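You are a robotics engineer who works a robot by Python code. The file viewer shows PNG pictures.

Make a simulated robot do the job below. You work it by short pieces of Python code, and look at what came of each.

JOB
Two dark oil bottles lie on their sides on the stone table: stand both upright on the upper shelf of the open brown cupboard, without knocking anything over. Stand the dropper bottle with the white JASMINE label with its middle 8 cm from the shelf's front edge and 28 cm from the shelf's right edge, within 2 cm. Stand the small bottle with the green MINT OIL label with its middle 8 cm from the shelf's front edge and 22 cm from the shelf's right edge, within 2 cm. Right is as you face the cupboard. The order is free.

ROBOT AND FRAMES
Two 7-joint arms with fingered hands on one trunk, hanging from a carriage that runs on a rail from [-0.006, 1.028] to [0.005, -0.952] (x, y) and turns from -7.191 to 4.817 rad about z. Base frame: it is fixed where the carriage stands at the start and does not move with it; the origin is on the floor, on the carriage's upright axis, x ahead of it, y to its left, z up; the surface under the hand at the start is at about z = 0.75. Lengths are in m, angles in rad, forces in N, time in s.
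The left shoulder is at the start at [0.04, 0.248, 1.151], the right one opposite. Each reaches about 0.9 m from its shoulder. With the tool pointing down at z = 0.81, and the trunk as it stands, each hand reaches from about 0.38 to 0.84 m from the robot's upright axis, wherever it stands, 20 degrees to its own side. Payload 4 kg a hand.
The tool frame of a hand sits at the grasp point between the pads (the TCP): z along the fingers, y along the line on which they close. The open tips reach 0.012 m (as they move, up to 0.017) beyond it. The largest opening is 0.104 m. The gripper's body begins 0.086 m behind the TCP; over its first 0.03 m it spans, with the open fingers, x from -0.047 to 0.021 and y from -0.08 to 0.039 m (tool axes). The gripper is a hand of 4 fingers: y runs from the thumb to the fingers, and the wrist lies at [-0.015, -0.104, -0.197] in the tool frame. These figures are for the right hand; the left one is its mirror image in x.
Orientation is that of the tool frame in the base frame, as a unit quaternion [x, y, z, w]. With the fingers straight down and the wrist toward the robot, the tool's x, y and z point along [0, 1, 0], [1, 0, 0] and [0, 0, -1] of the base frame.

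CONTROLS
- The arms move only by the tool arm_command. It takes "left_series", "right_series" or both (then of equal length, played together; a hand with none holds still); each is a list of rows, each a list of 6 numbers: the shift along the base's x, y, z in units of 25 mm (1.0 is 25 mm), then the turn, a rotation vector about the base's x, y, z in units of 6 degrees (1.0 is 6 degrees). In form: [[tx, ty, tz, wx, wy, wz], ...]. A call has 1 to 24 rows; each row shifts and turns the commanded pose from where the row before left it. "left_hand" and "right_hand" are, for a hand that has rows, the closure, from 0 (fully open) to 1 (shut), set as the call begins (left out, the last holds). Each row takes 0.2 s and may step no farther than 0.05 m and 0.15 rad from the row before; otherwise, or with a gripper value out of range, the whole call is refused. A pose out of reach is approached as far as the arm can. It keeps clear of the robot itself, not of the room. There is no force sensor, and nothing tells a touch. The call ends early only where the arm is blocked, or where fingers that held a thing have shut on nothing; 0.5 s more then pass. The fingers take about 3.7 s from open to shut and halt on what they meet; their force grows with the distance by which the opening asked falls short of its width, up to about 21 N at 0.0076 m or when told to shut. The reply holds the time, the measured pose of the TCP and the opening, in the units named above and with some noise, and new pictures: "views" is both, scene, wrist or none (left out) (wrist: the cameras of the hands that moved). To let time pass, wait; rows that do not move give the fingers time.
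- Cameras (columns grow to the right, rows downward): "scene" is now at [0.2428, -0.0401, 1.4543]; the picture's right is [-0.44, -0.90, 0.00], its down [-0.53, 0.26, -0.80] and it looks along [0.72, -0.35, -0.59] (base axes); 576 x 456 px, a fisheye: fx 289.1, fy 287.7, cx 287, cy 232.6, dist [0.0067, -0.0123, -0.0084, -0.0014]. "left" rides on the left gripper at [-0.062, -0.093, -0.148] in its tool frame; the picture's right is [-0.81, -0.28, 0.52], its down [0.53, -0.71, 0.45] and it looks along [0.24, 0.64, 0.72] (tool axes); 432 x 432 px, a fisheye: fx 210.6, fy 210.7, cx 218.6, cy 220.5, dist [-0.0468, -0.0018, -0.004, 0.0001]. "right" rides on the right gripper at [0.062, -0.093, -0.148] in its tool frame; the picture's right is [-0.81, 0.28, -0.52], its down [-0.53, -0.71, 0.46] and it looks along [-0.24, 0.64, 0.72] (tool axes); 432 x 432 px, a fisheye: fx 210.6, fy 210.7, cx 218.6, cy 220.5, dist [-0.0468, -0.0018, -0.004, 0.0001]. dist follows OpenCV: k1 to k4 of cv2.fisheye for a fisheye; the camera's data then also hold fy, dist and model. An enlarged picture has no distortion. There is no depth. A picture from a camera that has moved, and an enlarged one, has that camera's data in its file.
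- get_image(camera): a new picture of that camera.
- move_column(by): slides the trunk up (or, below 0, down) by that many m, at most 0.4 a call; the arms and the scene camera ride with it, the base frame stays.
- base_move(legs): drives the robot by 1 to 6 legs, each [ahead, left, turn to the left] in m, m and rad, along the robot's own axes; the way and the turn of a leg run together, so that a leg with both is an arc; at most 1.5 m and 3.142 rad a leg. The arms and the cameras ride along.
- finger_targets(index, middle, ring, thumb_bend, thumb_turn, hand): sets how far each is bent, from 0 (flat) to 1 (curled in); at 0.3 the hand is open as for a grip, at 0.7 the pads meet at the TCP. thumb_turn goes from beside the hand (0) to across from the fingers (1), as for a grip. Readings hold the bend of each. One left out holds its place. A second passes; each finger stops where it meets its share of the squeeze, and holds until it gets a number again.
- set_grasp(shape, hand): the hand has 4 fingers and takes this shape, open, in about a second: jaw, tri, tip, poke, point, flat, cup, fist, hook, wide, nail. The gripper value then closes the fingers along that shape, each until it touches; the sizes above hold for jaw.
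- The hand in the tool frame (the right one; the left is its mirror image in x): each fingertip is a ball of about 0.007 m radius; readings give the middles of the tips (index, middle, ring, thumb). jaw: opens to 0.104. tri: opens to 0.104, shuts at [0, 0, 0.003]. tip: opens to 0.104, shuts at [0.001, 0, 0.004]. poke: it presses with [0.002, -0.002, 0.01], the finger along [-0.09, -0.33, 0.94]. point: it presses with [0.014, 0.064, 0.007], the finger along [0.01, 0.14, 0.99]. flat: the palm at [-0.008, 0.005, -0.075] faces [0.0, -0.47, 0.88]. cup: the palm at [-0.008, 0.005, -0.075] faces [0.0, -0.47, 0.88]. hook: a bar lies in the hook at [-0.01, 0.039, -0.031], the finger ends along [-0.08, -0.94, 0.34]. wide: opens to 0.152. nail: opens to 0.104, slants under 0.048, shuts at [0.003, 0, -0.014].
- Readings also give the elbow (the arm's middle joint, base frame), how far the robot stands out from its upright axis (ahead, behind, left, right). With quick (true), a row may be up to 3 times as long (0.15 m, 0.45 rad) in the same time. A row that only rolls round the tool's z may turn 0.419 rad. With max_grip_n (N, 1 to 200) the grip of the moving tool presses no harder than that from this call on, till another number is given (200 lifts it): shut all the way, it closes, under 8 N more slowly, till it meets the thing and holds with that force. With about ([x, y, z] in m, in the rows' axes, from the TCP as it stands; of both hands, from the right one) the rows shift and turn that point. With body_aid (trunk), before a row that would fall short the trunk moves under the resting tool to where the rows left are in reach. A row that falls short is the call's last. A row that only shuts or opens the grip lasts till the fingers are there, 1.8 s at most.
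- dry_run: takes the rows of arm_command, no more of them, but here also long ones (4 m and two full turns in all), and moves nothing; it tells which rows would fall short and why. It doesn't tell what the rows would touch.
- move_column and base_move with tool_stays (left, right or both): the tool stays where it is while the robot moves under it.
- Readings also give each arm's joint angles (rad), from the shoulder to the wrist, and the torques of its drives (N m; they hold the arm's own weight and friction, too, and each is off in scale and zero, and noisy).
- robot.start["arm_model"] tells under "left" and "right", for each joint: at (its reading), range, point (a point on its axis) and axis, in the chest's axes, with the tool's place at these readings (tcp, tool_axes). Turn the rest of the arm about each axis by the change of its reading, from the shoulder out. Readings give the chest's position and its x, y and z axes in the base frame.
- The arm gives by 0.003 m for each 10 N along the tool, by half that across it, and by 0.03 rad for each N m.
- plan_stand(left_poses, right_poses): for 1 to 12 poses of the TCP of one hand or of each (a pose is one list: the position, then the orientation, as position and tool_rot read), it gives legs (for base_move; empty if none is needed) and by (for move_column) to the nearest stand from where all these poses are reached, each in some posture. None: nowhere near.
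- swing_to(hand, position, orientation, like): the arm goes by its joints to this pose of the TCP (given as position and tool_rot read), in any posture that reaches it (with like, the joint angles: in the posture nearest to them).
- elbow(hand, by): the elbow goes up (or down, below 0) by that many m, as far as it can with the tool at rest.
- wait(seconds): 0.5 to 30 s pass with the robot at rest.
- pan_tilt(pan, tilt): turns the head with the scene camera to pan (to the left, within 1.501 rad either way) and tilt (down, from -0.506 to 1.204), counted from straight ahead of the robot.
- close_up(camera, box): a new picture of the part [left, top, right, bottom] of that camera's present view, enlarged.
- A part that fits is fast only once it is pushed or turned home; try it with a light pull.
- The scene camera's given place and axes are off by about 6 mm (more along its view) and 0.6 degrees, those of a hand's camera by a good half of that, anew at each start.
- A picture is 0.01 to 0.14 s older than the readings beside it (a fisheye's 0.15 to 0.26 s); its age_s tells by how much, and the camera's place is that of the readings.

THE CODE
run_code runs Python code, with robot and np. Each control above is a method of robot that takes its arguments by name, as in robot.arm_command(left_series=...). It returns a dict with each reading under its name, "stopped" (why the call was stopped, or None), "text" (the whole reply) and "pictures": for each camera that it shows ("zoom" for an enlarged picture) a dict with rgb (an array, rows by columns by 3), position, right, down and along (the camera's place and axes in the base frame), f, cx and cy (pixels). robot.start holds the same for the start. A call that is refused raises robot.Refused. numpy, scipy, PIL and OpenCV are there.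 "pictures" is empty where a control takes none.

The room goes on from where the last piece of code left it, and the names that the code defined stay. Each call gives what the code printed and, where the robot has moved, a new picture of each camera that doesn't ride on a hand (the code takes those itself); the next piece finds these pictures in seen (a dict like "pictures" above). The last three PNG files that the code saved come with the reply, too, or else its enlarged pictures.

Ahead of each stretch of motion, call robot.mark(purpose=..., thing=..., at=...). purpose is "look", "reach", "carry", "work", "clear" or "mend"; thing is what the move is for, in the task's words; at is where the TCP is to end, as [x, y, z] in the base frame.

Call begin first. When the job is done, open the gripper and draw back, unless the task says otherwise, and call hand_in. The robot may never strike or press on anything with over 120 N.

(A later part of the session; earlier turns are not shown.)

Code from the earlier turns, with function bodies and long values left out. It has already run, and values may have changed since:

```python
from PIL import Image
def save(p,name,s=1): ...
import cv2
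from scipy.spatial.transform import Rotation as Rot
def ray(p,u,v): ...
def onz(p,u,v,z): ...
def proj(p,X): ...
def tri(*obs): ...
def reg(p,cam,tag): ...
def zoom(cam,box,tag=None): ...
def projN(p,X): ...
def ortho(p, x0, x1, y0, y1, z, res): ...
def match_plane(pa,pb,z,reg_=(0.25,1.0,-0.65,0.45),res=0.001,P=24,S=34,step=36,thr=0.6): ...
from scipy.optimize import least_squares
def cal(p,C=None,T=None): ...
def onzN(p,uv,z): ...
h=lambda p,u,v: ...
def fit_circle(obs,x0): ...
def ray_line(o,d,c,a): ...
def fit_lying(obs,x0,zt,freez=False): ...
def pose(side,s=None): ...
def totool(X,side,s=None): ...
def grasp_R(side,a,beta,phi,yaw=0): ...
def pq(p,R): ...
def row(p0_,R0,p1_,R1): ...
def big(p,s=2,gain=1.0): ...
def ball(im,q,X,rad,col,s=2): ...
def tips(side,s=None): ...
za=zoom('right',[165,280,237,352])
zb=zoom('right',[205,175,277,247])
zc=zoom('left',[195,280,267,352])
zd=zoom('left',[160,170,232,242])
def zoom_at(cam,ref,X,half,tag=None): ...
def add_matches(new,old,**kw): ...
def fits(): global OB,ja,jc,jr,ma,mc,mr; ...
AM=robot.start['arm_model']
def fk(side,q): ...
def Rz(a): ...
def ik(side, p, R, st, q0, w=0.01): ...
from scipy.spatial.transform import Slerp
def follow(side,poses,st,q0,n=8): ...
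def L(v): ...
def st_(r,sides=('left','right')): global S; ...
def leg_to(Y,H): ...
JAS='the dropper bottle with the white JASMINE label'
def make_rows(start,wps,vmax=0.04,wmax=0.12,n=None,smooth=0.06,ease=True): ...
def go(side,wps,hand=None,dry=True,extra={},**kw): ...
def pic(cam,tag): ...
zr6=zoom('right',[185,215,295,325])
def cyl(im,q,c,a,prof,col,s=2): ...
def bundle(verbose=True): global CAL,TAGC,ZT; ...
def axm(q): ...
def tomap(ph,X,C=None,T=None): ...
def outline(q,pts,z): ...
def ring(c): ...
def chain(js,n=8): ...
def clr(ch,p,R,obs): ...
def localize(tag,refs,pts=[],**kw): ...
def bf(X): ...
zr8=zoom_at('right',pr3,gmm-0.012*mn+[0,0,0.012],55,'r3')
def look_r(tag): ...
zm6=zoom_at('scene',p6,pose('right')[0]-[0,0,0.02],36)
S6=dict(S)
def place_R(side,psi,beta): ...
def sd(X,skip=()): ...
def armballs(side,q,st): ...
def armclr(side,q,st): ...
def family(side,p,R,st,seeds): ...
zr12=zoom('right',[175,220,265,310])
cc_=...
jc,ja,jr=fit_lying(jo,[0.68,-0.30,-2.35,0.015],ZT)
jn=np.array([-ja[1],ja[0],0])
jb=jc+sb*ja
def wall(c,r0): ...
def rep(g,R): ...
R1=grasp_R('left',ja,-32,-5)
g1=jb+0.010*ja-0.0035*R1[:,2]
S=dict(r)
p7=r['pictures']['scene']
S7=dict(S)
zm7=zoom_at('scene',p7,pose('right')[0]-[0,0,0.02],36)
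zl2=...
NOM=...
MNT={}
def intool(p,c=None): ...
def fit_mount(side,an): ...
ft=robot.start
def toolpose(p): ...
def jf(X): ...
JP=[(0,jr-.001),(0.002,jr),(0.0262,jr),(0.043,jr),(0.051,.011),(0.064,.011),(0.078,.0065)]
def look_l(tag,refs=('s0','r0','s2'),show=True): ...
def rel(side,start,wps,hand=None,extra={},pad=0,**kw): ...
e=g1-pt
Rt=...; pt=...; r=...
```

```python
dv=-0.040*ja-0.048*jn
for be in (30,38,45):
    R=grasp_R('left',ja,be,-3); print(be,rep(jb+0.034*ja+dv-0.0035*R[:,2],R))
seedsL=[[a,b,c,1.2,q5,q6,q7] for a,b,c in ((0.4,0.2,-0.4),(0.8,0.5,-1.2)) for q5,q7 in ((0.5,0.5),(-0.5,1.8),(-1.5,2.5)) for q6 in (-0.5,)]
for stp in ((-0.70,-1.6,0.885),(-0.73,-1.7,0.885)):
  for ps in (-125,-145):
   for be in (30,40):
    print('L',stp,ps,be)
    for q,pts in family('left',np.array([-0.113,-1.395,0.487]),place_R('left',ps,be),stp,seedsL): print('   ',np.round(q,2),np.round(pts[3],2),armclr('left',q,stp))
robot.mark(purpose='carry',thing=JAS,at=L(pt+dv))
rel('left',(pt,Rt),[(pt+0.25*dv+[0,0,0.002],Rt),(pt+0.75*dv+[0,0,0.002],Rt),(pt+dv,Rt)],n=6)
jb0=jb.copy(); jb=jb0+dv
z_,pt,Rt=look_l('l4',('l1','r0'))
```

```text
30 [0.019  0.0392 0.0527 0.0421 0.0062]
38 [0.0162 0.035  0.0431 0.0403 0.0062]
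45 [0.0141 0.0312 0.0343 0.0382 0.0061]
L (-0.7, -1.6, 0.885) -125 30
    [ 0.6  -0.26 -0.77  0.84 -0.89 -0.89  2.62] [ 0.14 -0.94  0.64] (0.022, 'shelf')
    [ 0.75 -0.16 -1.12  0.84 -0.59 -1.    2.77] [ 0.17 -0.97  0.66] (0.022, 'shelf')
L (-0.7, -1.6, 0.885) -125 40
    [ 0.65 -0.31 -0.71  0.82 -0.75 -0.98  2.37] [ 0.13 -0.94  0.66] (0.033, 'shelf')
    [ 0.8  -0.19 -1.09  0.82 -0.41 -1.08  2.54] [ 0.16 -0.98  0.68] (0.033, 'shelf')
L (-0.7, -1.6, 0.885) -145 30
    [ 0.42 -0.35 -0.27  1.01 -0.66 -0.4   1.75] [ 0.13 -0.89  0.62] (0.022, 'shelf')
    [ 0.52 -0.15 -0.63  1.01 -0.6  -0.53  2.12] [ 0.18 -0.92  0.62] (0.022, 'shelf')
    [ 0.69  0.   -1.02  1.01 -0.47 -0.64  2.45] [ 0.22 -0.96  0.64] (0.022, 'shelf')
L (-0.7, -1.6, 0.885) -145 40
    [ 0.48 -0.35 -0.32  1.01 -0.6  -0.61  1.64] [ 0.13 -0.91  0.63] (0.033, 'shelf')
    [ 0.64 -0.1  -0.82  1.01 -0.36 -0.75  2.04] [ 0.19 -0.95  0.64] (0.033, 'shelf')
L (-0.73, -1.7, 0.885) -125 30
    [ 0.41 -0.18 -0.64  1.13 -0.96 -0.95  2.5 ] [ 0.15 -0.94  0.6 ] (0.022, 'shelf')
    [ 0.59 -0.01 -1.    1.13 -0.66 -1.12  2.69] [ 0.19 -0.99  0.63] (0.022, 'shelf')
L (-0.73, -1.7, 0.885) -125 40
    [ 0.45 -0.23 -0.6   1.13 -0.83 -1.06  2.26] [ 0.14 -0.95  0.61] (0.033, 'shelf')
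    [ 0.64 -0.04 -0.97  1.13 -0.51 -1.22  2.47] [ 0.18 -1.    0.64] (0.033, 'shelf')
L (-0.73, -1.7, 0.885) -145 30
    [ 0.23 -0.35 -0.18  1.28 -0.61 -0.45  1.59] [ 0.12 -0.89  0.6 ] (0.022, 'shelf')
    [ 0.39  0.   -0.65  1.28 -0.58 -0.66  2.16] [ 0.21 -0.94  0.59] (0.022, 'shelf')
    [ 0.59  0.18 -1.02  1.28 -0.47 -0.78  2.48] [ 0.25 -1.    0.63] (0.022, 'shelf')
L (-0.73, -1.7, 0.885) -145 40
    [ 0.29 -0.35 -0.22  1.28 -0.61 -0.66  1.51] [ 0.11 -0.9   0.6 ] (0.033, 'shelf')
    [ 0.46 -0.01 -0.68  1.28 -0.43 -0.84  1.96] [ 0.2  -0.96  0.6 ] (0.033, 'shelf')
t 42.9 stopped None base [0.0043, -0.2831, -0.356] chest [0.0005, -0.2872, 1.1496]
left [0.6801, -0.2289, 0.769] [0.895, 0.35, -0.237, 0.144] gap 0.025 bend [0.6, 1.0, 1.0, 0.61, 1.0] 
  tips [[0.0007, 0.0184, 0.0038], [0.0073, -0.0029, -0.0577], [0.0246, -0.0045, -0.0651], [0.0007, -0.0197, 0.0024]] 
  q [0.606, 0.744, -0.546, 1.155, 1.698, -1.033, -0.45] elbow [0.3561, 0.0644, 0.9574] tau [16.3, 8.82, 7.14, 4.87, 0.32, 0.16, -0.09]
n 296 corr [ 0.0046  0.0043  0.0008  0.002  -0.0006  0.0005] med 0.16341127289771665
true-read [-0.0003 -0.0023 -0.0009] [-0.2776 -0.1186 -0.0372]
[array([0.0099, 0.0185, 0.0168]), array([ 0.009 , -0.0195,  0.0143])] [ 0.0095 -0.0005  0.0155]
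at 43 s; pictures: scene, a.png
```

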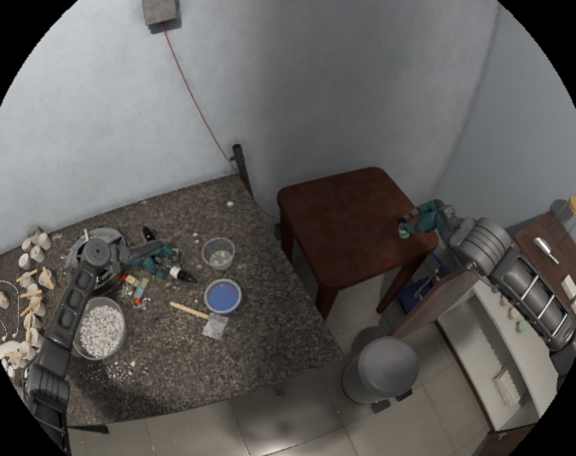

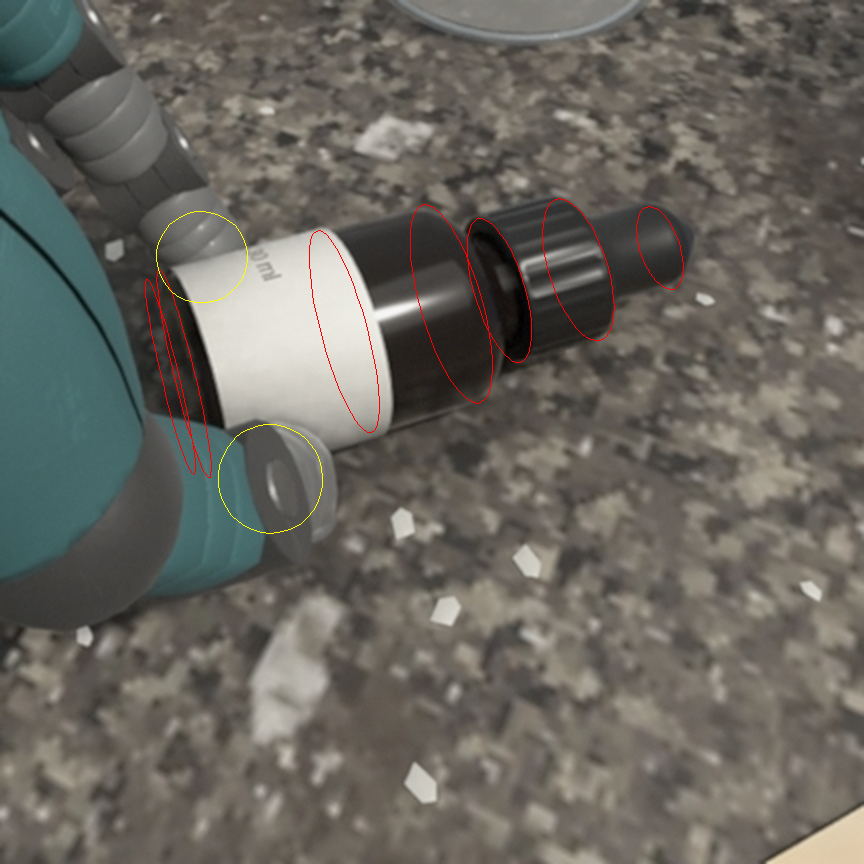

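```python
jb=jb+0.001*ja
R2=grasp_R('left',ja,36,-2); g2=jb+0.034*ja-0.0035*R2[:,2]+[0,0,0.0003]
robot.mark(purpose='reach',thing=JAS,at=L(g2))
rows,_=make_rows((pt,Rt),[(g2,R2)],wmax=0.13); print(robot.dry_run(left_series=rows)['text'][:100])
rel('left',(pt,Rt),[(g2,R2)],hand=0.58,pad=1,wmax=0.13)
def look_l(tag,refs=('s0','r0','s2'),show=True,boxes=([190,290,290,390],[260,250,350,340],[220,130,320,230],[280,180,370,270])):
    pr=pic('left',tag)
    z=zoom('left',[175,195,295,315],tag)
    for b in boxes: zoom('left',b,tag)
    localize(tag,refs,S=10,step=12,P=10,reg_=(0.45,0.85,-0.45,-0.08))
    p,R=toolpose(pr); print('true-read',p-pose('left')[0],np.degrees(Rot.from_matrix(R@pose('left')[1].T).as_rotvec()))
    T=p+np.array(S['left_fingertips'])[[0,3]]@R.T; print([jf(X) for X in T],jf(T.mean(0)))
    im=big(z,2,1.3); cyl(im,cal(z),jb,ja,JP,'red'); cyl(im,cal(z),cc_[:3],np.array([0,0,1.]),[(0,cc_[3])],'blue')
    for X in T: ball(im,cal(z),X,0.007,'yellow')
    if show: im.save('a.png')
    return z,p,R
z_,pt,Rt=look_l('l5',('l1','r0'))
p8=pic('scene','s8'); zj8=zoom_at('scene',p8,g2,40,'s8'); big(zj8,2,1.3).save('b.png')
```

```text
every row is in reach
left fingertips at the last pose, as now bent (base frame): [[0.674, -0.26, 0.
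t 46.4 stopped None base [0.0043, -0.2831, -0.356] chest [0.0003, -0.2874, 1.1502]
left [0.657, -0.2479, 0.7681] [0.875, 0.372, 0.292, -0.104] gap 0.0447 bend [0.52, 0.93, 0.95, 0.53, 1.0] 
  tips [[-0.0001, 0.0286, 0.004], [0.0082, -0.0041, -0.0472], [0.0252, -0.0078, -0.0562], [0.0008, -0.0296, 0.0029]] 
  q [0.585, 0.763, -0.93, 1.791, 0.086, -1.157, 0.356] elbow [0.3431, 0.0673, 0.9522] tau [15.09, 5.54, 8.03, 4.85, -0.99, 0.13, -0.07]
n 484 corr [ 0.0088  0.0049 -0.0061 -0.0007  0.001  -0.0014] med 0.11845358394326218
true-read [ 0.0031 -0.0006  0.0001] [-0.4297  0.1226 -0.5288]
[array([0.0311, 0.0271, 0.0164]), array([ 0.0314, -0.0312,  0.0156])] [ 0.0313 -0.0021  0.016 ]
at 46 s; pictures: scene, a.png, b.png
```

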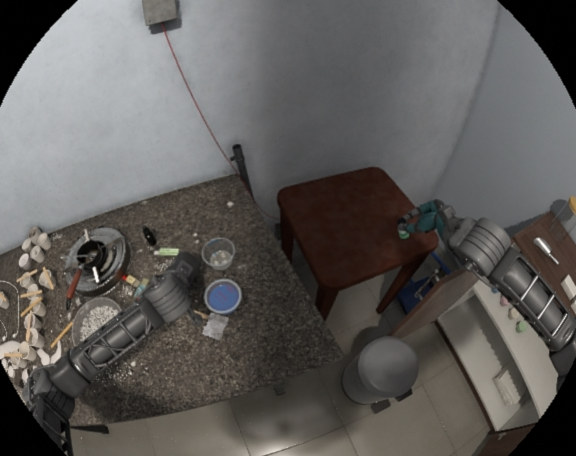

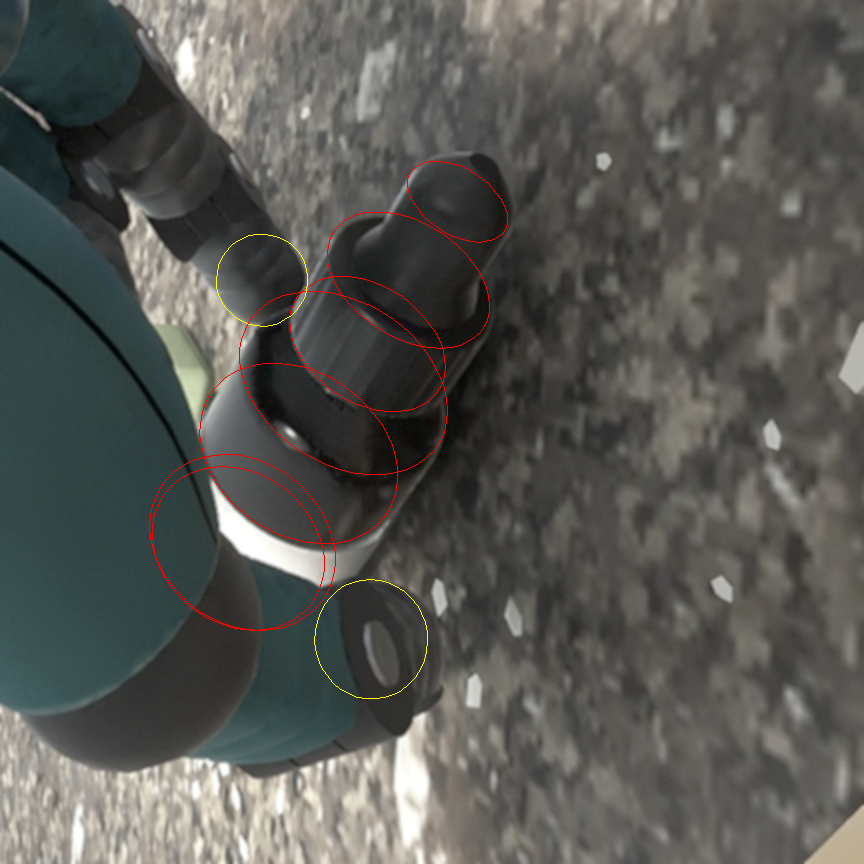

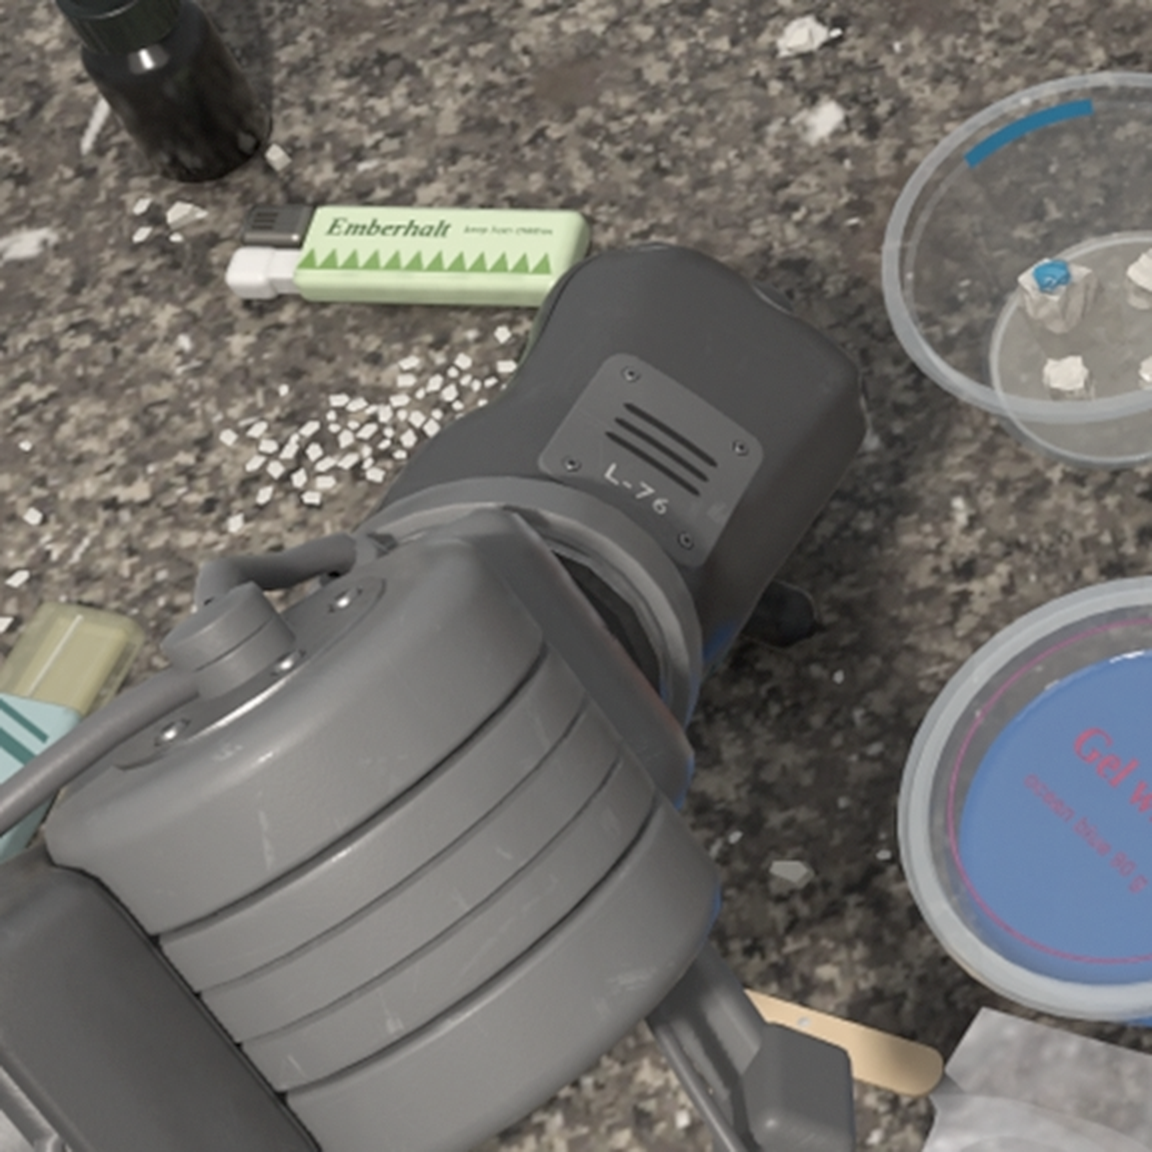

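```python
d=0.002*ja+0.0015*jn+np.array([0,0,-0.0007])
r=robot.arm_command(left_series=[L(d/0.025)+[0,0,0],[0]*6,[0]*6,[0]*6,[0]*6,[0]*6,[0]*6],left_hand=1.0,max_grip_n=12); st_(r,['left'])
zl6,pt,Rt=look_l('l6',('l1','r0'))
def circ_res(q,u,v,c,a,s,rad):
    e1=np.cross(a,[0.1,0.9,0.3]); e1/=np.linalg.norm(e1); e2=np.cross(a,e1); t=np.linspace(0,2*np.pi,181)[:,None]
    uv=projN(q,c+s*a+rad*(np.cos(t)*e1+np.sin(t)*e2)); P=np.array([(u-.5)/2,(v-.5)/2])
    A,B=uv[:-1],uv[1:]; tt=np.clip(((P-A)*(B-A)).sum(1)/((B-A)**2).sum(1),0,1); D=P-A-tt[:,None]*(B-A); i=np.argmin((D**2).sum(1))
    sg=np.sign((B-A)[i,0]*D[i,1]-(B-A)[i,1]*D[i,0])
    return sg*np.linalg.norm(D[i])/q['f']*((c-q['position'])@q['along'])
def in_frame(q,p,R):
    q=dict(q); q['position']=(q['position']-p)@R
    for k in ('right','down','along'): q[k]=q[k]@R
    return q
def fit_held(views,c0,a0,prof,name='a.png'):
    # views: (camera in tool frame, sigma of its place, [(s,rad,pts)] circles, [(rad,pts)] silhouettes); origin = middle of the bottle's foot
    a0=np.array(a0)/np.linalg.norm(a0); e1=np.cross(a0,[0,1,0.1]); e1/=np.linalg.norm(e1); e2=np.cross(a0,e1)
    def un(x): a=a0+x[3]*e1+x[4]*e2; return np.array(c0)+x[:3],a/np.linalg.norm(a)
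    def f(x):
        c,a=un(x); out=[]
        for i,(q,sg,cs,ss) in enumerate(views):
            t=x[5+3*i:8+3*i]; out+=list(t/sg)
            for s,rad,pts in cs: out+=[circ_res(q,u,v,c+t,a,s,rad)/0.0003 for u,v in pts]
            for rad,pts in ss: out+=[(ray_line(*ray(q,(u-.5)/2,(v-.5)/2),c+t,a)[0]-rad)/0.0003 for u,v in pts]
        return np.array(out)
    s=least_squares(f,np.zeros(5+3*len(views)),x_scale=[.002]*3+[.05]*2+[.002]*3*len(views)); c,a=un(s.x)
    sd_=np.sqrt(np.diag(np.linalg.inv(s.jac.T@s.jac))); print('foot',c,'axis',a,'sd',sd_[:5],'shifts',s.x[5:],'rms',s.fun.std())
    W=Image.new('RGB',(700*len(views),700))
    for i,(q,*_) in enumerate(views):
        im=big(q,2,1.5); cyl(im,q,c+s.x[5+3*i:8+3*i],a,prof,'red'); W.paste(im.resize((700,700),Image.LANCZOS),(700*i,0))
    W.save(name); return c,a
MPROF=[(0,.0103),(0.0057,.0112),(0.0285,.0112),(0.0375,.0092),(0.051,.0092)]
vm_hand=(intool(zr12),0.0005,[(0.0508,0.009,[(245,385),(275,313),(350,280),(392,315),(378,375),(320,428),(268,443)])],[(0.0092,[(420,318),(462,372)])])
vm7=(in_frame(cal(zm7),*pose('right',S7)),0.003,[(0.0508,0.009,[(466,465),(490,428),(545,414),(596,445),(570,477),(510,494)]),(0.0057,0.0112,[(510,698),(555,713),(610,702),(640,678)])],[(0.0112,[(479,590),(499,680),(644,642),(648,675)]),(0.0092,[(476,520),(601,480)])])
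vm6=(in_frame(cal(zm6),*pose('right',S6)),0.003,[(0.0057,0.0112,[(757,560),(750,600),(738,632)]),(0.0285,0.0112,[(648,540),(640,585),(629,611)])],[(0.0112,[(657,517),(755,537),(635,618),(733,638)])])
a0=np.array([np.cos(.5),0,-np.sin(.5)]); c0=np.array([0,-.001,.003])-0.044*a0
mfoot,max_=fit_held([vm_hand,vm7,vm6],c0,a0,MPROF,'b.png')
mfoot,max_=fit_held([vm_hand,vm7],c0,a0,MPROF,'c.png')
```

```text
t 48.3 stopped None base [0.0043, -0.2831, -0.356] chest [0.0007, -0.2872, 1.1502]
left [0.66, -0.2507, 0.7685] [0.875, 0.372, 0.292, -0.104] gap 0.0262 bend [0.61, 0.98, 1.0, 0.6, 1.0] 
  tips [[-0.0009, 0.0185, 0.004], [0.0085, -0.0043, -0.0541], [0.025, -0.0057, -0.0632], [0.0002, -0.0196, 0.002]] 
  q [0.588, 0.754, -0.932, 1.782, 0.084, -1.159, 0.354] elbow [0.3467, 0.0697, 0.9517] tau [13.1, 5.6, 6.89, 4.72, -0.5, 0.28, 0.04]
n 532 corr [ 0.003   0.0022 -0.0028  0.0008  0.0003 -0.0015] med 0.1144754394466162
true-read [ 0.0008 -0.0002 -0.001 ] [ 0.0978 -0.1276 -0.3265]
[array([0.0329, 0.0192, 0.0148]), array([ 0.0336, -0.0189,  0.0157])] [0.0333 0.0001 0.0152]
foot [-0.0363 -0.004   0.0184] axis [ 0.919  -0.0319 -0.3929] sd [0.0007 0.0011 0.0015 0.0049 0.0082] shifts [-0.0001  0.0001 -0.0001  0.0031 -0.0004  0.0007 -0.0009 -0.0031  0.0035] rms 0.9760288909978682
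foot [-0.0361 -0.004   0.0178] axis [ 0.9199 -0.0377 -0.3903] sd [0.0008 0.0012 0.0017 0.0053 0.0088] shifts [-0.0001  0.     -0.      0.0032 -0.0007  0.001 ] rms 0.8158397093281771
at 48 s; pictures: scene, a.png, c.png
```

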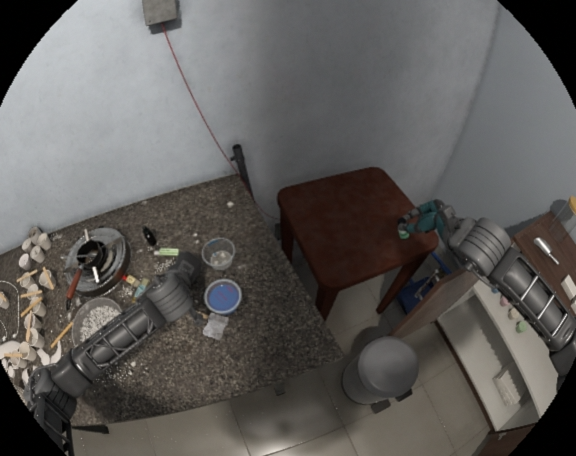

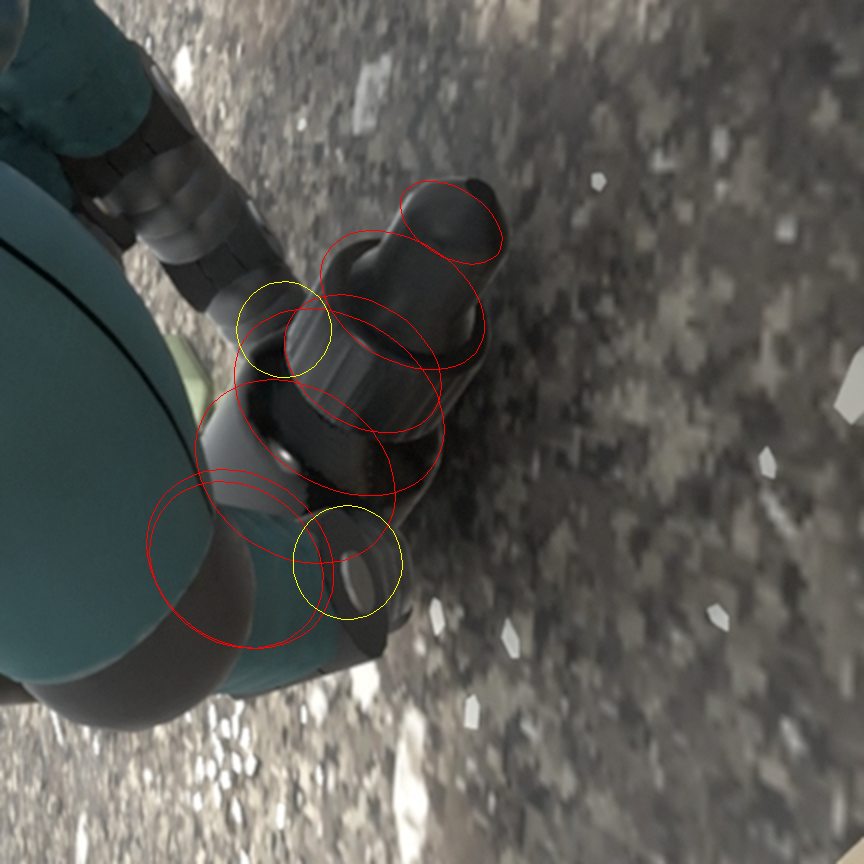

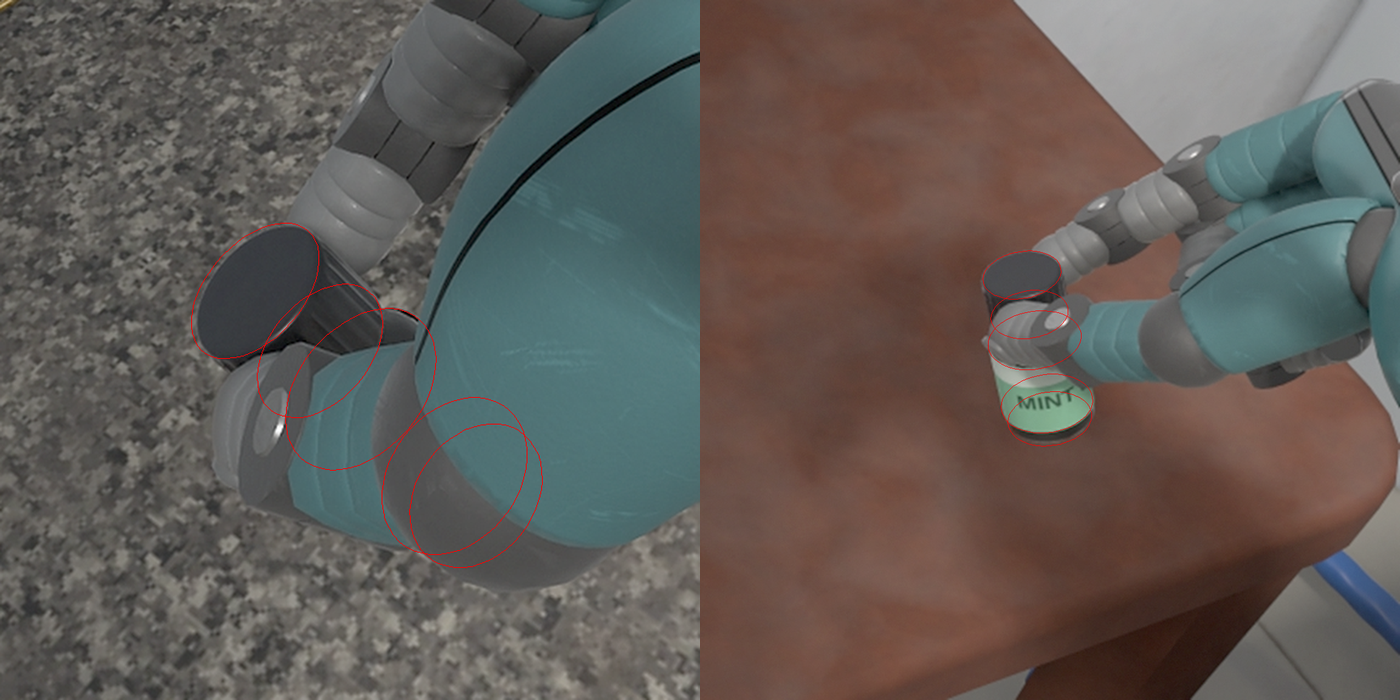

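```python
jfoot=(jb+0.0005*ja-0.001*jn-pt)@Rt; jax=ja@Rt; print(jfoot,jax)
def upright(side,ax,psi):
    be=np.degrees(np.arcsin(-ax[2])); R=place_R(side,psi,be); a=R@ax
    v=np.cross(a,[0,0,1]); return Rot.from_rotvec(v/np.linalg.norm(v)*np.arccos(a[2])).as_matrix()@R
def sim(side,q,stp,wps,n=10,quiet=False):
    _,p,R=armballs(side,q,stp); q=np.array(q)
    for pb,Rb in wps:
        sl=Slerp([0,1],Rot.from_matrix([R,Rb])); me=0; cl=(9,''); m6=9; mg=9
        rg=np.array(AM[side]['range'])
        for u in np.linspace(0,1,n+1)[1:]:
            q,e,pts,_=ik(side,p+(pb-p)*u,sl(u).as_matrix(),stp,q); me=max(me,e); cl=min(cl,armclr(side,q,stp)); m6=min(m6,abs(q[5])); mg=min(mg,np.minimum(q-rg[:,0],rg[:,1]-q).min())
        p,R=pb,Rb
        print('  ',side[0],np.round(q,2),'err',round(me,3),'clr',cl,'q6',round(m6,2),'marg',round(mg,2),'elb',np.round(pts[3],2),'J6',np.round(pts[5],2))
    return q
def chest_pose(stp,loc,R): Cc=Rz(stp[1]); return Cc@np.array(loc)+[-0.0055*stp[0],stp[0],stp[2]],Cc@R
stj=(-0.287,-0.356,1.15)
cl_=chest_pose(stj,[0.52,0.14,-0.26],upright('left',jax,-50))
ql=sim('left',S['left_joint angles'],stj,[(pt+[0,0,0.05],Rt),cl_])
for Y,H in ((-0.70,-1.5),(-0.72,-1.4),(-0.68,-1.57)):
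    print(Y,H); hi=(Y,H,1.15); lo=(Y,H,0.885)
    qr=sim('right',S['right_joint angles'],hi,[chest_pose(hi,[0.50,-0.17,-0.33],upright('right',max_,68))])
    print('   lowered',armclr('right',qr,lo),armclr('left',ql,lo))
    for ps in (-22,-32):
        sim('right',qr,lo,[(np.array([-0.173,-1.395,0.50]),upright('right',max_,ps))])
    sim('left',ql,lo,[(np.array([-0.113,-1.395,0.49]),upright('left',jax,-145))])
```

```text
[ 0.026  -0.0014  0.0225] [-0.8065 -0.0103 -0.5912]
   l [ 0.64  0.77 -0.89  1.86  0.16 -1.24  0.29] err 0.0 clr (0.048, 'table') q6 1.17 marg 0.66 elb [0.35 0.07 0.96] J6 [ 0.51 -0.25  0.98]
   l [-0.04  0.4  -0.32  2.3  -0.02 -1.1   1.61] err 0.0 clr (0.077, 'table') q6 1.1 marg 0.22 elb [0.18 0.04 0.85] J6 [ 0.38 -0.21  1.  ]
-0.7 -1.5
   r [-0.13  0.9  -0.4   2.07 -2.81  0.29 -1.37] err 0.0 clr (0.074, 'top') q6 0.29 marg 0.05 elb [-0.49 -0.78  0.94] J6 [-0.28 -1.06  0.89]
   lowered (0.033, 'rd') (0.007, 'lw')
   r [ 0.66  0.8  -1.06  1.31 -2.5  -0.   -1.4 ] err 0.0 clr (-0.014, 'rd') q6 0.0 marg 0.08 elb [-0.44 -0.93  0.7 ] J6 [-0.31 -1.23  0.57]
   r [ 0.33  0.6  -0.55  1.42 -2.8   0.24 -1.43] err 0.0 clr (0.027, 'rd') q6 0.24 marg 0.06 elb [-0.4  -0.88  0.63] J6 [-0.28 -1.21  0.57]
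   l [ 0.59 -0.3  -0.61  0.87 -0.52 -0.57  1.91] err 0.0 clr (0.016, 'lw') q6 0.57 marg 0.1 elb [ 0.15 -0.92  0.65] J6 [-0.03 -1.21  0.6 ]
-0.72 -1.4
   r [-0.13  0.9  -0.4   2.07 -2.81  0.29 -1.37] err 0.0 clr (0.043, 'top') q6 0.29 marg 0.05 elb [-0.48 -0.84  0.94] J6 [-0.24 -1.1   0.89]
   lowered (-0.002, 'rd') (-0.007, 'lw')
   r [ 0.32  0.9  -0.7   1.49 -2.62  0.05 -1.37] err 0.0 clr (-0.023, 'rd') q6 0.05 marg 0.07 elb [-0.46 -0.93  0.69] J6 [-0.31 -1.23  0.57]
   r [ 0.08  0.62 -0.29  1.58 -2.81  0.28 -1.48] err 0.0 clr (0.0, 'rd') q6 0.28 marg 0.05 elb [-0.4  -0.88  0.62] J6 [-0.28 -1.21  0.57]
   l [ 0.6  -0.35 -0.73  0.83 -0.51 -0.56  1.95] err 0.0 clr (0.015, 'lw') q6 0.56 marg 0.05 elb [ 0.16 -0.92  0.65] J6 [-0.03 -1.21  0.6 ]
-0.68 -1.57
   r [-0.13  0.9  -0.4   2.07 -2.81  0.29 -1.37] err 0.0 clr (0.1, 'rd') q6 0.29 marg 0.05 elb [-0.49 -0.72  0.94] J6 [-0.3  -1.02  0.89]
   lowered (0.057, 'rd') (0.015, 'lw')
   r [ 0.89  0.68 -1.35  1.13 -2.42 -0.09 -1.34] err 0.0 clr (-0.004, 'rd') q6 0.02 marg 0.09 elb [-0.43 -0.94  0.72] J6 [-0.31 -1.23  0.57]
   r [ 0.52  0.53 -0.72  1.25 -2.7   0.19 -1.49] err 0.0 clr (0.027, 'shelf') q6 0.19 marg 0.07 elb [-0.39 -0.88  0.64] J6 [-0.28 -1.21  0.57]
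   l [ 0.62 -0.25 -0.56  0.86 -0.51 -0.56  1.91] err 0.0 clr (0.022, 'lw') q6 0.56 marg 0.15 elb [ 0.15 -0.92  0.65] J6 [-0.03 -1.21  0.6 ]
at 48 s; pictures: none, as the robot has not moved
```

```python
def ik3(side,p,R,st,q0,q3):
    C=Rz(st[1]); o=np.array([-0.0055*st[0],st[0],st[2]]); pl=C.T@(p-o); Rl=C.T@R
    def f(q):
        a,b,_,_=fk(side,q); return np.r_[(a-pl)*3,cv2.Rodrigues(b@Rl.T)[0].ravel(),q[2]-q3]
    s=least_squares(f,q0,method='lm'); return s.x,np.linalg.norm(s.fun)
res=[]; rg=np.array(AM['right']['range'])
for Y in (-0.66,-0.70,-0.74,-0.78):
  for H in (-1.35,-1.5,-1.65,-1.8):
    for ps in (-10,-18,-26,-34):
      for q3 in (-0.1,-0.3,-0.5):
        stp=(Y,H,0.88); q,e=ik3('right',np.array([-0.173,-1.395,0.497]),upright('right',max_,ps),stp,np.array([0.4,.25,q3,1.3,-2.2,.45,-2.3]),q3)
        if e>1e-3 or q[5]<0: continue
        mg=np.minimum(q-rg[:,0],rg[:,1]-q).min(); B,_,_=armballs('right',q,stp); cl=min((v-B[:,3]).min() for v in sd(B[:,:3],('shelf',)).values())
        res.append((min(mg,q[5],cl*10),Y,H,ps,np.round(q,2),round(cl,3)))
res.sort(key=lambda x:-x[0])
for x in res[:25]: print(round(x[0],2),*x[1:])
```

```text
0.48 -0.74 -1.5 -26 [ 0.12  0.33 -0.1   1.53 -2.17  0.48 -2.46] 0.057
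0.46 -0.74 -1.65 -26 [ 0.29  0.28 -0.3   1.38 -2.13  0.46 -2.5 ] 0.057
0.45 -0.78 -1.5 -26 [-0.01  0.38 -0.1   1.67 -2.22  0.45 -2.37] 0.057
0.45 -0.7 -1.65 -34 [ 0.33  0.05 -0.1   1.28 -2.41  0.47 -2.49] 0.086
0.45 -0.78 -1.65 -26 [ 0.17  0.34 -0.3   1.54 -2.2   0.45 -2.4 ] 0.057
0.44 -0.74 -1.8 -34 [ 0.34  0.04 -0.3   1.29 -2.42  0.45 -2.41] 0.086
0.44 -0.7 -1.5 -26 [ 0.25  0.29 -0.1   1.36 -2.11  0.49 -2.57] 0.057
0.43 -0.78 -1.8 -26 [ 0.34  0.28 -0.5   1.39 -2.13  0.43 -2.45] 0.057
0.42 -0.74 -1.8 -26 [ 0.46  0.21 -0.5   1.2  -2.02  0.42 -2.59] 0.057
0.4 -0.66 -1.65 -34 [ 0.48  0.03 -0.1   1.07 -2.32  0.43 -2.6 ] 0.086
0.4 -0.66 -1.5 -34 [ 0.33  0.22 -0.1   1.26 -2.4   0.4  -2.33] 0.086
0.4 -0.7 -1.8 -34 [ 0.48  0.   -0.3   1.08 -2.32  0.41 -2.52] 0.086
0.4 -0.74 -1.65 -34 [ 0.2   0.07 -0.1   1.45 -2.46  0.5  -2.42] 0.086
0.39 -0.78 -1.65 -26 [ 0.13  0.15 -0.1   1.54 -2.21  0.6  -2.61] 0.057
0.38 -0.66 -1.35 -26 [ 0.22  0.48 -0.1   1.34 -2.02  0.38 -2.47] 0.057
0.38 -0.78 -1.8 -34 [ 0.21  0.09 -0.3   1.46 -2.48  0.48 -2.34] 0.086
0.38 -0.7 -1.65 -34 [ 0.36  0.2  -0.3   1.28 -2.44  0.38 -2.23] 0.086
0.38 -0.66 -1.5 -26 [ 0.42  0.39 -0.3   1.17 -1.94  0.38 -2.57] 0.057
0.38 -0.78 -1.8 -26 [ 0.28  0.13 -0.3   1.39 -2.17  0.55 -2.63] 0.057
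0.37 -0.7 -1.5 -34 [ 0.2   0.25 -0.1   1.44 -2.49  0.42 -2.21] 0.086
0.37 -0.7 -1.65 -26 [ 0.42  0.23 -0.3   1.19 -2.04  0.46 -2.63] 0.057
0.37 -0.78 -1.65 -34 [ 0.08  0.09 -0.1   1.6  -2.5   0.52 -2.37] 0.086
0.36 -0.7 -1.5 -26 [ 0.28  0.45 -0.3   1.36 -2.08  0.36 -2.38] 0.057
0.36 -0.74 -1.8 -34 [ 0.4   0.19 -0.5   1.29 -2.48  0.36 -2.13] 0.086
0.35 -0.7 -1.35 -26 [ 0.08  0.53 -0.1   1.5  -2.13  0.35 -2.3 ] 0.057
at 48 s; pictures: none, as the robot has not moved
```

```python
def swivel(side,q,stp,dz,n=12):
    q=np.array(q,float); p,R,pts,_=fk(side,q); z0=pts[3][2]
    for u in np.linspace(0,1,n+1)[1:]:
        def f(x):
            a,b,P,_=fk(side,x); return np.r_[(a-p)*3,cv2.Rodrigues(b@R.T)[0].ravel(),P[3][2]-z0-u*dz]
        q=least_squares(f,q,method='lm').x
    print('  swivel',np.round(q,2)); return q
Y,H=-0.73,-1.63; hi=(Y,H,1.15); lo=(Y,H,0.885)
for loc,ps in (([0.50,0.10,-0.24],-55),([0.50,0.07,-0.24],-62),([0.50,0.07,-0.28],-58)):
    ql=sim('left',S['left_joint angles'],stj,[(pt+[0,0,0.05],Rt),chest_pose(stj,loc,upright('left',jax,ps))])
    print('drive',min(armclr('left',ql,np.array(stj)*(1-u)+np.array(hi)*u) for u in np.linspace(0,1,15)),'low',min(armclr('left',ql,(Y,H,z)) for z in np.linspace(1.15,0.885,6)))
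    sim('left',ql,lo,[(np.array([-0.113,-1.395,0.49]),upright('left',jax,-145))])
for dz in (-0.16,-0.20,-0.23):
    qr=swivel('right',S['right_joint angles'],hi,dz); print(armclr('right',qr,hi))
    qr=sim('right',qr,hi,[chest_pose(hi,[0.50,-0.14,-0.32],upright('right',max_,66))])
    print('low',min(armclr('right',qr,(Y,H,z)) for z in np.linspace(1.15,0.885,6)))
    sim('right',qr,lo,[(np.array([-0.173,-1.395,0.50]),upright('right',max_,-28))])
```

```text
l [ 0.64  0.77 -0.89  1.86  0.16 -1.24  0.29] err 0.0 clr (0.048, 'table') q6 1.17 marg 0.66 elb [0.35 0.07 0.96] J6 [ 0.51 -0.25  0.98]
   l [ 0.    0.38 -0.39  2.35 -0.   -1.17  1.57] err 0.0 clr (0.072, 'table') q6 1.17 marg 0.16 elb [0.19 0.03 0.84] J6 [ 0.36 -0.23  1.02]
drive (0.009, 'lw') low (-0.017, 'lw')
   l [ 0.41 -0.15 -0.58  1.21 -0.51 -0.7   1.88] err 0.0 clr (-0.013, 'lw') q6 0.7 marg 0.25 elb [ 0.18 -0.93  0.6 ] J6 [-0.03 -1.21  0.6 ]
   l [ 0.64  0.77 -0.89  1.86  0.16 -1.24  0.29] err 0.0 clr (0.048, 'table') q6 1.17 marg 0.66 elb [0.35 0.07 0.96] J6 [ 0.51 -0.25  0.98]
   l [ 0.05  0.37 -0.42  2.31  0.1  -1.13  1.48] err 0.0 clr (0.068, 'table') q6 1.13 marg 0.2 elb [0.2  0.02 0.84] J6 [ 0.37 -0.24  1.02]
drive (0.001, 'lw') low (-0.024, 'lw')
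   l [ 0.4  -0.17 -0.55  1.21 -0.52 -0.69  1.85] err 0.0 clr (-0.015, 'lw') q6 0.69 marg 0.23 elb [ 0.17 -0.93  0.6 ] J6 [-0.03 -1.21  0.6 ]
   l [ 0.64  0.77 -0.89  1.86  0.16 -1.24  0.29] err 0.0 clr (0.048, 'table') q6 1.17 marg 0.66 elb [0.35 0.07 0.96] J6 [ 0.51 -0.25  0.98]
   l [-0.04  0.34 -0.45  2.26 -0.05 -1.04  1.55] err 0.0 clr (0.07, 'table') q6 1.04 marg 0.25 elb [0.17 0.02 0.84] J6 [ 0.36 -0.25  0.98]
drive (0.017, 'lw') low (0.002, 'lw')
   l [ 0.4  -0.17 -0.54  1.21 -0.52 -0.69  1.85] err 0.0 clr (0.005, 'lw') q6 0.69 marg 0.23 elb [ 0.17 -0.93  0.6 ] J6 [-0.03 -1.21  0.6 ]
  swivel [ 0.44  0.63 -0.18  1.96 -2.61  1.31 -1.89]
(0.075, 'rd')
   r [-0.23  0.48 -0.18  2.12 -2.57  0.53 -1.94] err 0.0 clr (0.07, 'rd') q6 0.53 marg 0.24 elb [-0.39 -0.71  0.86] J6 [-0.28 -1.04  0.9 ]
low (0.073, 'top')
   r [ 0.35  0.43 -0.5   1.37 -2.24  0.31 -2.18] err 0.0 clr (0.027, 'shelf') q6 0.31 marg 0.3 elb [-0.38 -0.88  0.61] J6 [-0.29 -1.22  0.57]
  swivel [ 0.41  0.35  0.    1.96 -2.76  1.43 -2.14]
(0.096, 'rd')
   r [-0.27  0.18 -0.02  2.12 -2.43  0.7  -2.34] err 0.0 clr (0.08, 'top') q6 0.7 marg 0.12 elb [-0.3  -0.7   0.83] J6 [-0.28 -1.04  0.9 ]
low (0.073, 'top')
   r [ 0.26  0.16 -0.14  1.37 -2.22  0.52 -2.58] err 0.0 clr (0.027, 'shelf') q6 0.52 marg 0.42 elb [-0.3  -0.86  0.58] J6 [-0.29 -1.22  0.57]
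  swivel [ 0.43  0.07  0.16  1.97 -2.93  1.5  -2.38]
(0.155, 'rd')
   r [-0.27  0.02  0.05  2.12 -2.41  0.8  -2.5 ] err 0.0 clr (0.08, 'top') q6 0.8 marg 0.05 elb [-0.25 -0.7   0.83] J6 [-0.28 -1.04  0.9 ]
low (0.073, 'top')
   r [ 0.25  0.04 -0.    1.37 -2.25  0.61 -2.71] err 0.0 clr (0.027, 'shelf') q6 0.61 marg 0.29 elb [-0.27 -0.87  0.58] J6 [-0.29 -1.22  0.57]
at 48 s; pictures: none, as the robot has not moved
```

```python
import io,contextlib
def quiet(f,*a,**k):
    b=io.StringIO()
    with contextlib.redirect_stdout(b): o=f(*a,**k)
    return o,b.getvalue()
Y,H=-0.72,-1.63; hi=(Y,H,1.15); lo=(Y,H,0.885)
for loc,ps,dz in (([0.50,0.18,-0.24],-65,0),([0.48,0.2,-0.27],-70,0),([0.55,0.25,-0.2],-70,0),([0.48,0.12,-0.28],-70,0),([0.50,0.07,-0.28],-58,-0.016),([0.52,0.22,-0.27],-60,0)):
    print(loc,ps,dz)
    ql,t=quiet(sim,'left',S['left_joint angles'],stj,[(pt+[0,0,0.05],Rt),chest_pose(stj,loc,upright('left',jax,ps))]); print(t.splitlines()[-1])
    if dz: ql=swivel('left',ql,stj,dz)
    print('  drive',[armclr('left',ql,np.array(stj)*(1-u)+np.array(hi)*u)[0] for u in np.linspace(0,1,9)])
    ql=sim('left',ql,hi,[chest_pose(hi,[0.48,0.06,-0.33],upright('left',jax,-55))])
    print('  low',min(armclr('left',ql,(Y,H,z)) for z in np.linspace(1.15,0.885,6)))
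    sim('left',ql,lo,[(np.array([-0.113,-1.395,0.49]),upright('left',jax,-145))])
```

```text
[0.5, 0.18, -0.24] -65 0
   l [-0.1   0.67 -0.11  2.32  0.53 -0.94  1.36] err 0.0 clr (0.106, 'table') q6 0.94 marg 0.19 elb [0.2  0.12 0.89] J6 [ 0.42 -0.13  1.02]
  drive [0.111, 0.082, 0.071, 0.071, 0.071, 0.071, 0.071, 0.103, 0.06]
   l [-0.2   0.22 -0.45  2.21 -0.24 -0.91  1.53] err 0.0 clr (0.028, 'lw') q6 0.91 marg 0.19 elb [ 0.31 -0.74  0.83] J6 [ 0.12 -1.03  0.93]
  low (0.069, 'lw')
   l [ 0.41 -0.21 -0.48  1.17 -0.53 -0.66  1.8 ] err 0.0 clr (0.032, 'shelf') q6 0.66 marg 0.19 elb [ 0.16 -0.92  0.61] J6 [-0.03 -1.21  0.6 ]
[0.48, 0.2, -0.27] -70 0
   l [-0.24  0.81 -0.05  2.28  0.71 -0.74  1.25] err 0.0 clr (0.103, 'table') q6 0.74 marg 0.23 elb [0.18 0.16 0.92] J6 [ 0.42 -0.1   0.99]
  drive [0.125, 0.114, 0.103, 0.103, 0.103, 0.084, 0.075, 0.089, 0.091]
   l [-0.22  0.17 -0.42  2.21 -0.23 -0.9   1.48] err 0.0 clr (0.031, 'lw') q6 0.78 marg 0.21 elb [ 0.3  -0.73  0.83] J6 [ 0.12 -1.03  0.93]
  low (0.081, 'lw')
   l [ 0.39 -0.24 -0.44  1.17 -0.55 -0.64  1.76] err 0.0 clr (0.032, 'shelf') q6 0.64 marg 0.16 elb [ 0.15 -0.91  0.61] J6 [-0.03 -1.21  0.6 ]
[0.55, 0.25, -0.2] -70 0
   l [ 0.07  0.83 -0.01  2.11  0.98 -0.9   1.11] err 0.0 clr (0.11, 'table') q6 0.9 marg 0.41 elb [0.25 0.14 0.93] J6 [ 0.5  -0.08  1.06]
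  drive [0.125, 0.114, 0.114, 0.114, 0.114, 0.114, 0.114, 0.145, 0.108]
   l [-0.21  0.2  -0.44  2.21 -0.23 -0.9   1.51] err 0.0 clr (0.022, 'lw') q6 0.9 marg 0.25 elb [ 0.3  -0.74  0.83] J6 [ 0.12 -1.03  0.93]
  low (0.074, 'lw')
   l [ 0.4  -0.23 -0.46  1.17 -0.54 -0.65  1.77] err 0.0 clr (0.032, 'shelf') q6 0.65 marg 0.17 elb [ 0.15 -0.92  0.61] J6 [-0.03 -1.21  0.6 ]
[0.48, 0.12, -0.28] -70 0
   l [-0.11  0.59 -0.27  2.3   0.41 -0.87  1.33] err 0.0 clr (0.098, 'table') q6 0.87 marg 0.22 elb [0.19 0.09 0.87] J6 [ 0.39 -0.17  0.98]
  drive [0.099, 0.074, 0.056, 0.054, 0.054, 0.054, 0.054, 0.08, 0.036]
   l [-0.21  0.19 -0.43  2.21 -0.23 -0.9   1.5 ] err 0.0 clr (0.027, 'lw') q6 0.88 marg 0.22 elb [ 0.3  -0.74  0.83] J6 [ 0.12 -1.03  0.93]
  low (0.076, 'lw')
   l [ 0.4  -0.23 -0.46  1.17 -0.54 -0.65  1.77] err 0.0 clr (0.032, 'shelf') q6 0.65 marg 0.17 elb [ 0.15 -0.92  0.61] J6 [-0.03 -1.21  0.6 ]
[0.5, 0.07, -0.28] -58 -0.016
   l [-0.04  0.34 -0.45  2.26 -0.05 -1.04  1.55] err 0.0 clr (0.07, 'table') q6 1.04 marg 0.25 elb [0.17 0.02 0.84] J6 [ 0.36 -0.25  0.98]
  swivel [-0.15  0.05 -0.31  2.26 -0.05 -1.03  1.21]
  drive [0.105, 0.092, 0.079, 0.064, 0.046, 0.034, 0.027, 0.062, 0.095]
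   l [-0.28  0.05 -0.36  2.21 -0.2  -0.87  1.32] err 0.0 clr (0.097, 'lw') q6 0.87 marg 0.26 elb [ 0.26 -0.71  0.83] J6 [ 0.12 -1.03  0.93]
  low (0.088, 'table')
   l [ 0.36 -0.33 -0.31  1.17 -0.58 -0.59  1.62] err 0.0 clr (0.032, 'shelf') q6 0.59 marg 0.07 elb [ 0.13 -0.9   0.61] J6 [-0.03 -1.21  0.6 ]
[0.52, 0.22, -0.27] -60 0
   l [-0.14  0.68 -0.07  2.23  0.5  -0.84  1.38] err 0.0 clr (0.103, 'table') q6 0.84 marg 0.28 elb [0.19 0.12 0.89] J6 [ 0.44 -0.11  0.99]
  drive [0.11, 0.087, 0.074, 0.074, 0.074, 0.074, 0.074, 0.081, 0.059]
   l [-0.21  0.21 -0.44  2.21 -0.24 -0.9   1.52] err 0.0 clr (0.026, 'lw') q6 0.86 marg 0.25 elb [ 0.31 -0.74  0.83] J6 [ 0.12 -1.03  0.93]
  low (0.071, 'lw')
   l [ 0.41 -0.22 -0.47  1.17 -0.54 -0.65  1.79] err 0.0 clr (0.032, 'shelf') q6 0.65 marg 0.19 elb [ 0.16 -0.92  0.61] J6 [-0.03 -1.21  0.6 ]
at 48 s; pictures: none, as the robot has not moved
```

```python
robot.mark(purpose='carry',thing=JAS,at=[-0.113,-1.395,0.49])
cl_=chest_pose(stj,[0.50,0.18,-0.24],upright('left',jax,-65))
p,R=pose('left')
r=go('left',[(p+[0,0,0.06],R),cl_],vmax=0.025,wmax=0.12,smooth=0.08)
S9=dict(S); p9=pic('scene','s9'); pl7=pic('left','l7'); pr7=pic('right','r7')
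zl7=zoom('left',[175,195,295,315]); im=big(zl7,2,1.6); cyl(im,intool(zl7),jfoot,jax,JP,'red'); im.save('a.png')
zj9=zoom_at('scene',p9,pose('left')[0],40); zj9['tag']='s9'; big(zj9,2,1.5).save('b.png')
big(pr7,2,1.2).save('c.png')
```

```text
t 52.7 stopped None base [0.0043, -0.2831, -0.356] chest [0.0002, -0.2887, 1.152]
left [0.5319, -0.2935, 0.9098] [0.603, 0.657, -0.308, 0.331] gap 0.0246 bend [0.61, 1.0, 1.0, 0.6, 1.0] 
  tips [[-0.0014, 0.0177, 0.0035], [0.0083, -0.0028, -0.0575], [0.0246, -0.0045, -0.0661], [0.0002, -0.0196, 0.002]] 
  q [-0.106, 0.747, -0.131, 2.327, 0.515, -0.89, 1.442] elbow [0.2083, 0.1325, 0.912] tau [8.13, 8.12, 6.21, 6.21, -0.39, 0.82, -0.11]
rows 19 err [-0.0011 -0.0009 -0.0002] [ 0.0079 -0.2729  0.1449]
at 53 s; pictures: scene, a.png, b.png, c.png
```

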